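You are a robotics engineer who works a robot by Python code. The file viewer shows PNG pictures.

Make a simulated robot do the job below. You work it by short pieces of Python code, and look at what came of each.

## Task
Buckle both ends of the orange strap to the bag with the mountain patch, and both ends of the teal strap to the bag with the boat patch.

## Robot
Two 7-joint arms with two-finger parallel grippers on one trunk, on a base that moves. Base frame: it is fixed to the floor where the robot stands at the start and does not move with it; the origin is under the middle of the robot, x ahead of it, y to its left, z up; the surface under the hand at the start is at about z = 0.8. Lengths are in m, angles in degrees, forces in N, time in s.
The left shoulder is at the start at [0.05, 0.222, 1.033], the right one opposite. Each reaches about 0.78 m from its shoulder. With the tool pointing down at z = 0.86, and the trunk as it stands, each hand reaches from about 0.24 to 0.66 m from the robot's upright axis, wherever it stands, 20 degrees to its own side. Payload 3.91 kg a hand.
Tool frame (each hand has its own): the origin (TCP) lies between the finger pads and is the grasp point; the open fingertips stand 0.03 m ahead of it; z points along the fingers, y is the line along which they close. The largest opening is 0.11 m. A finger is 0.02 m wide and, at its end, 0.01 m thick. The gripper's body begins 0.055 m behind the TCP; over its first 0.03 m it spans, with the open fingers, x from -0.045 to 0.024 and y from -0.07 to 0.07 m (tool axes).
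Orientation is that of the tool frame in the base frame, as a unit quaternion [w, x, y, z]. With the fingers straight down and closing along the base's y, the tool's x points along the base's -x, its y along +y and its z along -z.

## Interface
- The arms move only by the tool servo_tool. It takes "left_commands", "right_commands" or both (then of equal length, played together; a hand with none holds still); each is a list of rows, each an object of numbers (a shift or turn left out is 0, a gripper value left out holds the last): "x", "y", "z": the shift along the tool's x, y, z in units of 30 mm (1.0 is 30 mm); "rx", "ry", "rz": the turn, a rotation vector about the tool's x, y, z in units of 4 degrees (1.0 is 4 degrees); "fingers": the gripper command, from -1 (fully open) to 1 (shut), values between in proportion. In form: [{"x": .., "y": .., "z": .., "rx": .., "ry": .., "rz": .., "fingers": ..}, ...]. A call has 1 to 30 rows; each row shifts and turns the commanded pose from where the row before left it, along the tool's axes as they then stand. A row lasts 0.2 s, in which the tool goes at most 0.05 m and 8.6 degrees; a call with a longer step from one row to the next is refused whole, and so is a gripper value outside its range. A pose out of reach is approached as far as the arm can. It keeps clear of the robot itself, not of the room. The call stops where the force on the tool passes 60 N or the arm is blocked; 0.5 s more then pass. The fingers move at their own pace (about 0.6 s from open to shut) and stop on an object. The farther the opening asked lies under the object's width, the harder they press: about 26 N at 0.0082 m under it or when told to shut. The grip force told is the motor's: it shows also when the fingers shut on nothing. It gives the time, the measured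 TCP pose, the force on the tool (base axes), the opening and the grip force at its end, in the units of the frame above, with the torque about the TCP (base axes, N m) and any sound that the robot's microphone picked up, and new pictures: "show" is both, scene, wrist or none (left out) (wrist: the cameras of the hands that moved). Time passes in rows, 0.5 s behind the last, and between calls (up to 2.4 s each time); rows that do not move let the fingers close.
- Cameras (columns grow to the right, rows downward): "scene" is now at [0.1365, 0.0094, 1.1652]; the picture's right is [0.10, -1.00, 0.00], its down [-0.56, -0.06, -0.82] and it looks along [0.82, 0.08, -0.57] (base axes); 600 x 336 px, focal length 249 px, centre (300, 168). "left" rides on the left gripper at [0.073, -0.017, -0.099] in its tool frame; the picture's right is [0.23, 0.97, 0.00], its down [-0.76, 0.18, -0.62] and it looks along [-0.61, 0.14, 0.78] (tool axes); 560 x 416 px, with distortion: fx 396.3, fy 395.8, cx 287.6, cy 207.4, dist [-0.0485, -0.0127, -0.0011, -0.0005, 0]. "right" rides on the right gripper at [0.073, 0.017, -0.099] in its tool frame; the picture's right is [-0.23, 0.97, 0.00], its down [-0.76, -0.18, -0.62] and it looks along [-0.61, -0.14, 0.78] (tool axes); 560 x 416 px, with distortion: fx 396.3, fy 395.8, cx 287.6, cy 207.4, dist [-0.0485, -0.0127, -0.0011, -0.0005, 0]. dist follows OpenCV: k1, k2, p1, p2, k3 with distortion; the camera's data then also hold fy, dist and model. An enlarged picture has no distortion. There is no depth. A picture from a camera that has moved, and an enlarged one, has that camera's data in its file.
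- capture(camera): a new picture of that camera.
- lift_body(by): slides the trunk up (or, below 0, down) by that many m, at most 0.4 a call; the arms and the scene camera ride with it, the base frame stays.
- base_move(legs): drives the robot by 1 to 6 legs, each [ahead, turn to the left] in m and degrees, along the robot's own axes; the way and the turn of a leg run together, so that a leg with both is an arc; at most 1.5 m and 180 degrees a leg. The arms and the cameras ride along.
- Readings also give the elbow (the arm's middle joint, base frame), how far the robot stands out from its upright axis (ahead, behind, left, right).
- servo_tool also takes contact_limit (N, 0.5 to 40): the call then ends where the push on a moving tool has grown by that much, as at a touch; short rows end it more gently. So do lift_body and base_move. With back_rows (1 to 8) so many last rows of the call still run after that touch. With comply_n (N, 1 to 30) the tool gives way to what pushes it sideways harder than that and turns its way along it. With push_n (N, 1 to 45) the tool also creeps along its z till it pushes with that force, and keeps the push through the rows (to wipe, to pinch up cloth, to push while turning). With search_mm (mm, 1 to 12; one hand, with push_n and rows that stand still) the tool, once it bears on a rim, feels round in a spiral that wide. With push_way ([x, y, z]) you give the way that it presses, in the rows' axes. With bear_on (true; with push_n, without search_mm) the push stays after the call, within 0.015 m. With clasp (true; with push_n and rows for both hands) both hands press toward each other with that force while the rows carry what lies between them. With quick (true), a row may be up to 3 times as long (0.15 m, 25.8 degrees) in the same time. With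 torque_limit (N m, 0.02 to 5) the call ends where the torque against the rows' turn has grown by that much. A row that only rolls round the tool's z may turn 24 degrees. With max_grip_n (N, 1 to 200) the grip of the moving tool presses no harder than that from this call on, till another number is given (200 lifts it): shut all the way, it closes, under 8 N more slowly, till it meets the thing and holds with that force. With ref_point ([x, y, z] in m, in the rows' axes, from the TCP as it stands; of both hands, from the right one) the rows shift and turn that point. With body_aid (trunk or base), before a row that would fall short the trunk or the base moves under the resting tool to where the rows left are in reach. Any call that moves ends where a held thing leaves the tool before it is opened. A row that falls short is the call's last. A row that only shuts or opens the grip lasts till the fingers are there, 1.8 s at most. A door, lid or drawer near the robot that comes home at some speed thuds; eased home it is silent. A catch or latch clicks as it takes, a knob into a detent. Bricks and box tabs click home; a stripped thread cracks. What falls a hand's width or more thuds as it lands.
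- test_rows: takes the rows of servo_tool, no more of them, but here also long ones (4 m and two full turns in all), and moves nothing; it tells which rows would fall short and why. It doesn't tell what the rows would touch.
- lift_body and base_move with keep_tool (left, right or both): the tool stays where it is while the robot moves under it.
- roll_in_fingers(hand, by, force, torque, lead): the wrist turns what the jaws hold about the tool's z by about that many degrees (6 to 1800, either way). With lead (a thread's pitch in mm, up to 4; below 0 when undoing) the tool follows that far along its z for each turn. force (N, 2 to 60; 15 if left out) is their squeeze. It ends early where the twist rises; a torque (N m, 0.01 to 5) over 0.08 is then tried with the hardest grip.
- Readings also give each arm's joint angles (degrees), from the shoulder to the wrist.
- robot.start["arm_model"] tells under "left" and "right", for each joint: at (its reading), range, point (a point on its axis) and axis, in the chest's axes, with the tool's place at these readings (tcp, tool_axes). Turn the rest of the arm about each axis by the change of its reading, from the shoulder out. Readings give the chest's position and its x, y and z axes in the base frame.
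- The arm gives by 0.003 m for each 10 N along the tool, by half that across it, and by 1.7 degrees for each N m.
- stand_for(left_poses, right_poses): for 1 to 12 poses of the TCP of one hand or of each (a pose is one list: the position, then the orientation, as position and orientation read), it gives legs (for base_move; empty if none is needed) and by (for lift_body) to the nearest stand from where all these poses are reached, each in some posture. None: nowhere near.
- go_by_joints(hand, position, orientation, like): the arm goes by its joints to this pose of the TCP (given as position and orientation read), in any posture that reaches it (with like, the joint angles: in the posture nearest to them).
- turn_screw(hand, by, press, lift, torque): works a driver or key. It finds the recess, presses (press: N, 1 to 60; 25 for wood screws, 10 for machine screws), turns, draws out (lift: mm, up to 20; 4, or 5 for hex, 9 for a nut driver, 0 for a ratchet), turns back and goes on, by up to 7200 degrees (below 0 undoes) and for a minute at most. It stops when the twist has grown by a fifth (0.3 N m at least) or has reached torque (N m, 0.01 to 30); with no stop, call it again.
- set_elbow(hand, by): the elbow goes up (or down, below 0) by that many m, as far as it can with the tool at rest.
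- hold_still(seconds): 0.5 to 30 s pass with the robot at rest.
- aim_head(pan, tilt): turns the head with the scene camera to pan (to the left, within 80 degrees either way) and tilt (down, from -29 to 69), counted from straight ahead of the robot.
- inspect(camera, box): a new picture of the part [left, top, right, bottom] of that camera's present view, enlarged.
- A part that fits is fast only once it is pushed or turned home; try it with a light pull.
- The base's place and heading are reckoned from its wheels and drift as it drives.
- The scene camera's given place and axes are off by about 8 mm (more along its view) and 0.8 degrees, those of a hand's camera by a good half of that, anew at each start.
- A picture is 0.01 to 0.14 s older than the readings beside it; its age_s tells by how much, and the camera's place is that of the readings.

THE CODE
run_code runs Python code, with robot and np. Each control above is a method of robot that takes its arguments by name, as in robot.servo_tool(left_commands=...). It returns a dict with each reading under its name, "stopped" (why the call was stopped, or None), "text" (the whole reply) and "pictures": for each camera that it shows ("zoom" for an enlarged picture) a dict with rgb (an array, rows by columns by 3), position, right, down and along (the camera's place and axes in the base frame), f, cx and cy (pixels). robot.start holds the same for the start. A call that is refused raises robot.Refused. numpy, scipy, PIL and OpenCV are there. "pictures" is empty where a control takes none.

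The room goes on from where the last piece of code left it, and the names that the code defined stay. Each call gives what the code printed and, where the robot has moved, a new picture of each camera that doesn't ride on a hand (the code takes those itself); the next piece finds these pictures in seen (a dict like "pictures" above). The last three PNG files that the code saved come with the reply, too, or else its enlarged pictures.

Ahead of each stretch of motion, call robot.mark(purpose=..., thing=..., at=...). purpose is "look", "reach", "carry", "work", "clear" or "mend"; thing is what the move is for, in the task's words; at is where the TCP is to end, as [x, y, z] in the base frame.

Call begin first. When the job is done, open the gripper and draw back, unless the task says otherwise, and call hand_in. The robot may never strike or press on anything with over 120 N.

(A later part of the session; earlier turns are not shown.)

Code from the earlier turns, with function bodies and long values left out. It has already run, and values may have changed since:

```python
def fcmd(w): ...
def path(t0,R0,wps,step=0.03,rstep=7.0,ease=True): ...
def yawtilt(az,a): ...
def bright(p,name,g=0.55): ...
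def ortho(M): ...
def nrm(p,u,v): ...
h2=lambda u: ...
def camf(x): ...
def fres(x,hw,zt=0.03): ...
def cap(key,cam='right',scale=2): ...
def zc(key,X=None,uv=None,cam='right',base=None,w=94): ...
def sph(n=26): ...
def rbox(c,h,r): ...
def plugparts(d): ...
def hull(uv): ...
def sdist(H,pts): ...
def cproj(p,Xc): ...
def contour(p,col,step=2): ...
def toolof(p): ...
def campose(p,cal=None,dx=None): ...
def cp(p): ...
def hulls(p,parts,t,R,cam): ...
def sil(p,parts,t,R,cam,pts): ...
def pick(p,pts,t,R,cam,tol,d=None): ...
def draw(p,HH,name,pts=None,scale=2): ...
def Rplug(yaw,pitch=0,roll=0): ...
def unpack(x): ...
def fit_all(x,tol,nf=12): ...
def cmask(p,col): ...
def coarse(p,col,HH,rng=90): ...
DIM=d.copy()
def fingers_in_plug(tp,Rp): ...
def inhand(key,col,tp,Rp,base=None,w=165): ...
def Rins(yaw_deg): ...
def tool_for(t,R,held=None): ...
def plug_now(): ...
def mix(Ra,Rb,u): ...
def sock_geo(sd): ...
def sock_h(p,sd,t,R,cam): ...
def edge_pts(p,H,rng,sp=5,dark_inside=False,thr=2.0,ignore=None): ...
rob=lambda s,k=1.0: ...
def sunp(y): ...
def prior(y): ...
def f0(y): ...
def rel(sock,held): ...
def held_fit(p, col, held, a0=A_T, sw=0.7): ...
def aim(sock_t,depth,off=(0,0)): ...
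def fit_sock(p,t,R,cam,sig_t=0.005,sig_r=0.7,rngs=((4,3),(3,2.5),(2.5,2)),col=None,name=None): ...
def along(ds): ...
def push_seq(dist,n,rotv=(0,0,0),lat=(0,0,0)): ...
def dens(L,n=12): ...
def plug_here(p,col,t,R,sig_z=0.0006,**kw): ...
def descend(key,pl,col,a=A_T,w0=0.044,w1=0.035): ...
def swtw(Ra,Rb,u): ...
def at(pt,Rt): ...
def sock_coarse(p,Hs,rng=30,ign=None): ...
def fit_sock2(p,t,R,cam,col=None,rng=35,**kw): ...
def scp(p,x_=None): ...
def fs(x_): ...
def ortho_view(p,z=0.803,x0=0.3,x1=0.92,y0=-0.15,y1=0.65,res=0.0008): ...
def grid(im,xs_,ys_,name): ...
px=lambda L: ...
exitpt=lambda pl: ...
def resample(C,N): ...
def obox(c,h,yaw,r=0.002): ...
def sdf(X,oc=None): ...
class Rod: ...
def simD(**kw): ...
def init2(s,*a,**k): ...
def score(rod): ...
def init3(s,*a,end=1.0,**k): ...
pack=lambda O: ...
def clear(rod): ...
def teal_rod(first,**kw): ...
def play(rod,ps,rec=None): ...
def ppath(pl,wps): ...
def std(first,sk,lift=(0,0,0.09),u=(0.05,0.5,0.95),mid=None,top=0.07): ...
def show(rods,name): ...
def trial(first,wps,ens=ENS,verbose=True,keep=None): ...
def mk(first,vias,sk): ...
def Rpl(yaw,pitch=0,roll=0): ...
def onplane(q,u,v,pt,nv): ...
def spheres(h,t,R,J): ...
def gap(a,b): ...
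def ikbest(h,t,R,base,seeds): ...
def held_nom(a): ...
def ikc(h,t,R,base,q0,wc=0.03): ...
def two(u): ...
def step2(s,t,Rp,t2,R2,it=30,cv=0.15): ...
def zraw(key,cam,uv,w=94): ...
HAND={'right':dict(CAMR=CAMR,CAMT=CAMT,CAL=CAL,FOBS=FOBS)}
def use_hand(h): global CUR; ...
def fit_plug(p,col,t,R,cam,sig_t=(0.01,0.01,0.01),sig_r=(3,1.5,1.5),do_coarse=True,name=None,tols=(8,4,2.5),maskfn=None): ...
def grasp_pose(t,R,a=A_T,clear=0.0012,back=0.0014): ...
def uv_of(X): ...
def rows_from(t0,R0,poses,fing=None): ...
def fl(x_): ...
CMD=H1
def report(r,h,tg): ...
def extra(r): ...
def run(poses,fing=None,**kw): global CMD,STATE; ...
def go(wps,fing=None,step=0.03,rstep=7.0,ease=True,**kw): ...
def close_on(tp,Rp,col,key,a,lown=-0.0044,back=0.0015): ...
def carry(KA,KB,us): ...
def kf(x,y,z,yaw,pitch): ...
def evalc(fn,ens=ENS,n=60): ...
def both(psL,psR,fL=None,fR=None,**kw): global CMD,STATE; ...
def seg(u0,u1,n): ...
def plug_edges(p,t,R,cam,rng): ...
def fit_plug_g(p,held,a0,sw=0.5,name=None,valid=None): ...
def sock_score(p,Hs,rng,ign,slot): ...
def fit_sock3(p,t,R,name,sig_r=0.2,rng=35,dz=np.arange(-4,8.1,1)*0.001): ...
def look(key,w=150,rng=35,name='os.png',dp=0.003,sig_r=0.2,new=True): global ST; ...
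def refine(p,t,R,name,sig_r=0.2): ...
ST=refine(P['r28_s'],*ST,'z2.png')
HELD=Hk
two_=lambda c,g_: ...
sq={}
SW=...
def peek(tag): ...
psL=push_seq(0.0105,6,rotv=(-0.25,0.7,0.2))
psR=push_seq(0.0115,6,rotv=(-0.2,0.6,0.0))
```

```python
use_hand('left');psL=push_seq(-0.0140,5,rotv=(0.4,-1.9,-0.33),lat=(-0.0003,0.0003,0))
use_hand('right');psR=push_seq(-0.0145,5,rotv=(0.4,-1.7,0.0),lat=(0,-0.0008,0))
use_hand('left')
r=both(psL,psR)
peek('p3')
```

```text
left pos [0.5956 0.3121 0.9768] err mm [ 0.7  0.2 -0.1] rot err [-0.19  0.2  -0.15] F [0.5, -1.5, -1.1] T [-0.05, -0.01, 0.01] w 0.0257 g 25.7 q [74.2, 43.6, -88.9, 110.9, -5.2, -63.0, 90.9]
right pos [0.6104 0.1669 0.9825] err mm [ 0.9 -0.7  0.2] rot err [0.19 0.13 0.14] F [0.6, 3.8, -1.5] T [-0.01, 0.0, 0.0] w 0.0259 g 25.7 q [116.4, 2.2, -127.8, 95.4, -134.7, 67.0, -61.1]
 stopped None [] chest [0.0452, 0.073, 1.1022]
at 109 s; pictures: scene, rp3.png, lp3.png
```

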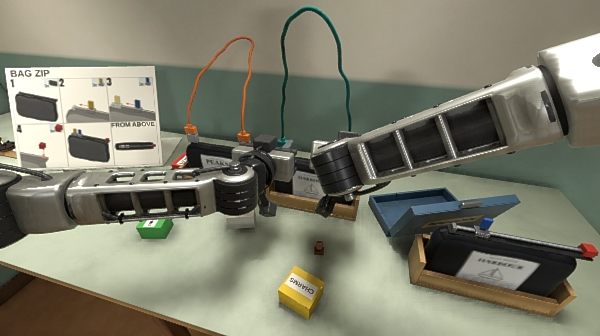

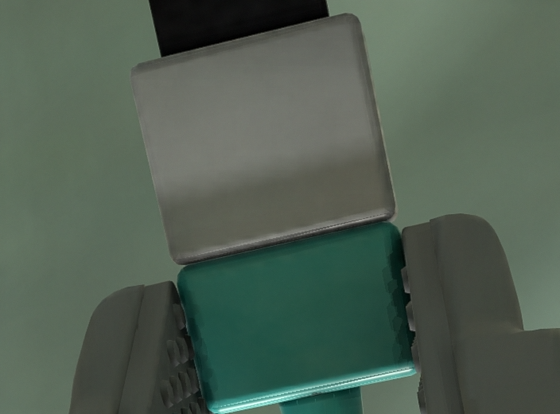

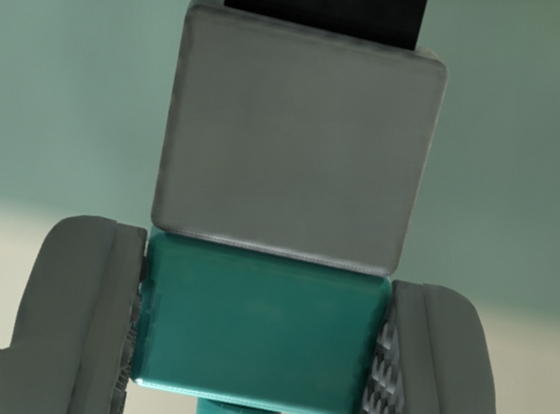

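```python
use_hand('left');cl=CMD;cr=HAND['right']['CMD']
def wd(c,side,out,back,up):
    t,R=c;z=R[:,2];y=R[:,1]*side
    zh=np.array([z[0],z[1],0]);zh/=np.linalg.norm(zh)
    ds=[0,0,0.008,0.022,0.04,0.06]
    ps=[(t-z*d,R) for d in ds]
    t1=ps[-1][0]
    for u in (0.27,0.54,0.77,0.93,1.0):
        ps.append((t1-zh*back*u+y*out*u**1.3+np.array([0,0,up])*u,R))
    return ps
psL=wd(cl,1,0.03,0.055,0.015);psR=wd(cr,-1,0.05,0.055,0.01)
fs=[fcmd(w) for w in (0.045,0.045,0.045,0.045,0.045,0.05,0.06,0.075,0.09,0.10,0.10)]
print(psL[-1][0],psR[-1][0],fs)
rL,rR=rows_from(*cl,psL,fs),rows_from(*cr,psR,fs)
print(rL[0],rL[3])
print(robot.test_rows(left_commands=rL,right_commands=rR)['text'])
```

```text
[0.4784 0.3307 1.0024] [0.5058 0.1079 1.019 ] [0.18181818181818188, 0.18181818181818188, 0.18181818181818188, 0.18181818181818188, 0.18181818181818188, 0.09090909090909083, -0.09090909090909083, -0.36363636363636354, -0.6363636363636362, -0.8181818181818183, -0.8181818181818183]
{'x': 0.0, 'y': 0.0, 'z': 0.0, 'rx': 0.0, 'ry': 0.0, 'rz': 0.0, 'fingers': 0.18181818181818188} {'x': -3.668088019655358e-15, 'y': 2.7008274207513816e-17, 'z': -0.46666666666666895, 'rx': 0.0, 'ry': 0.0, 'rz': 0.0, 'fingers': 0.18181818181818188}
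every row is in reach
at 110 s; pictures: scene
```

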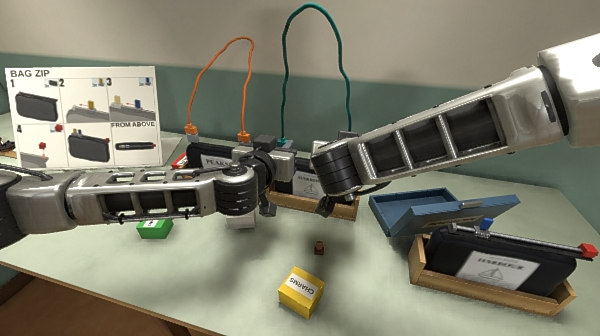

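```python
psL=psL[1:];psR=psR[1:];fs=fs[1:]
robot.mark(purpose='clear',thing='teal strap',at=[float(v) for v in psL[-1][0]])
r=both(psL,psR,fs,fs)
cap('fl','left');cap('fr','right')
zc('fs',uv=(275,140),cam='scene',w=280)
```

```text
left pos [0.4799 0.3304 1.0024] err mm [ 1.5 -0.3  0. ] rot err [-0.2   0.04 -0.32] F [0.2, 0.6, 0.8] T [-0.04, 0.01, 0.0] w 0.0999 g 0.1 q [74.0, 60.4, -89.6, 138.3, -5.6, -73.5, 90.6]
right pos [0.5046 0.1072 1.0196] err mm [-1.2 -0.7  0.6] rot err [ 0.09 -0.13 -0.34] F [0.2, 0.6, 0.1] T [0.0, 0.04, 0.03] w 0.1005 g 0.1 q [128.6, 10.5, -123.9, 124.9, -131.0, 80.4, -51.4]
 stopped None [] chest [0.0451, 0.0729, 1.1017]
at 113 s; pictures: scene, fl.png, fr.png, fs.png
```

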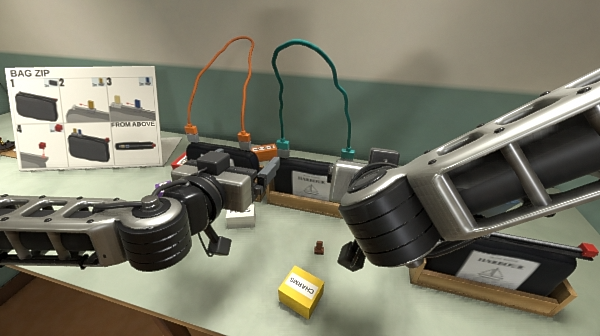

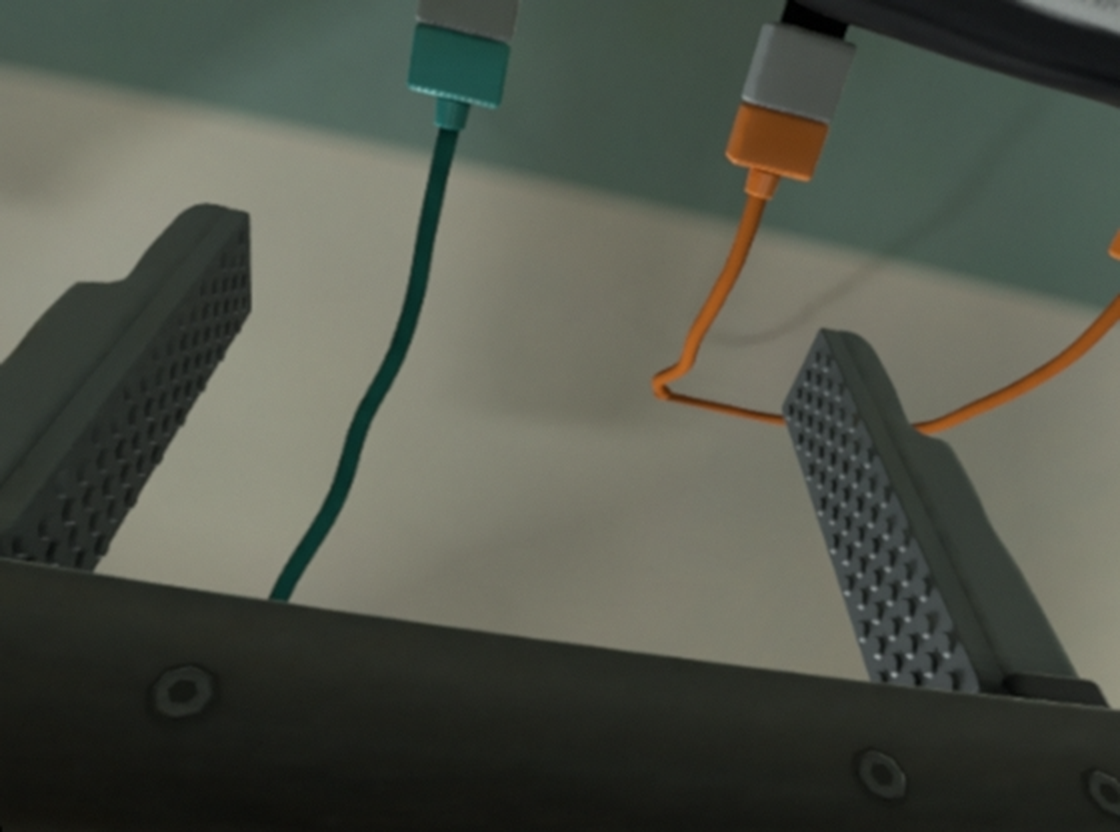

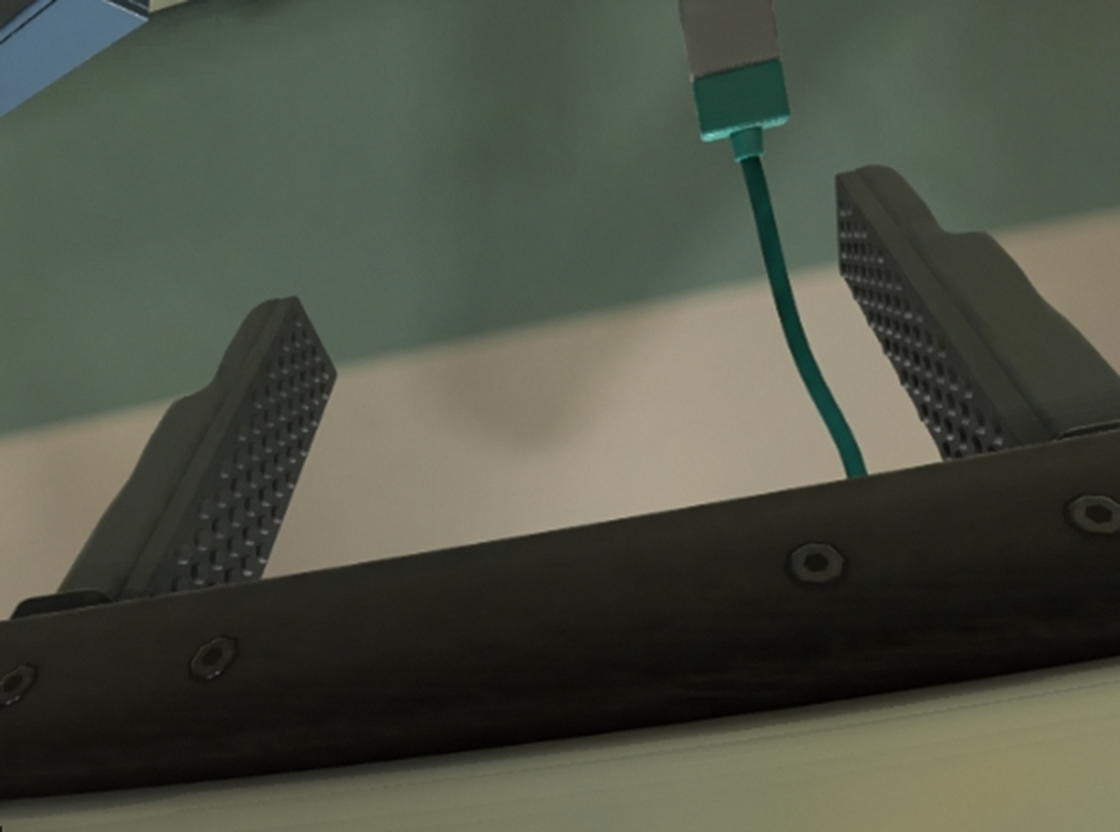

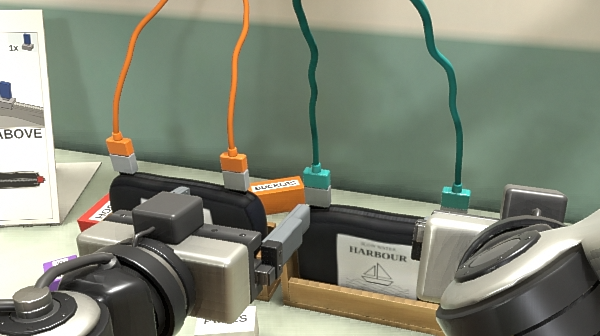

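```python
zc('f1',uv=(218,140),cam='scene',w=100)
zc('f2',uv=(315,165),cam='scene',w=120)
zc('f3',uv=(490,255),cam='scene',w=220)
```

```text
at 113 s; pictures: f1.png, f2.png, f3.png
```

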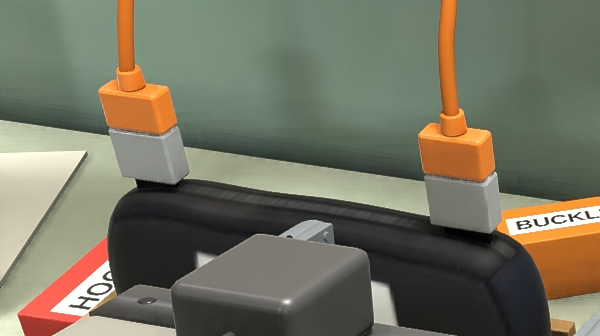

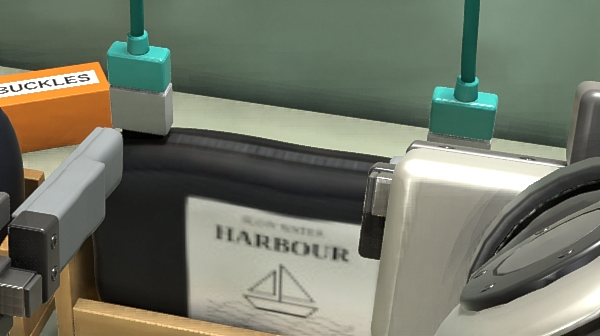

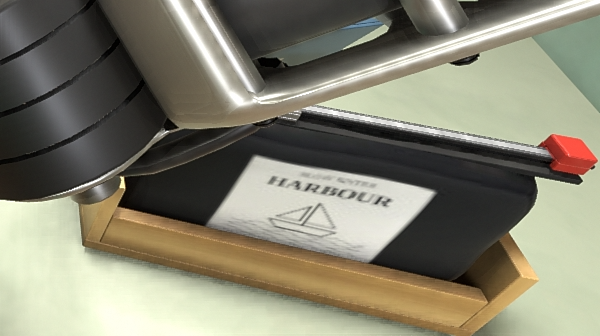

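Request:
hand_in()

```text
Handed in.
```

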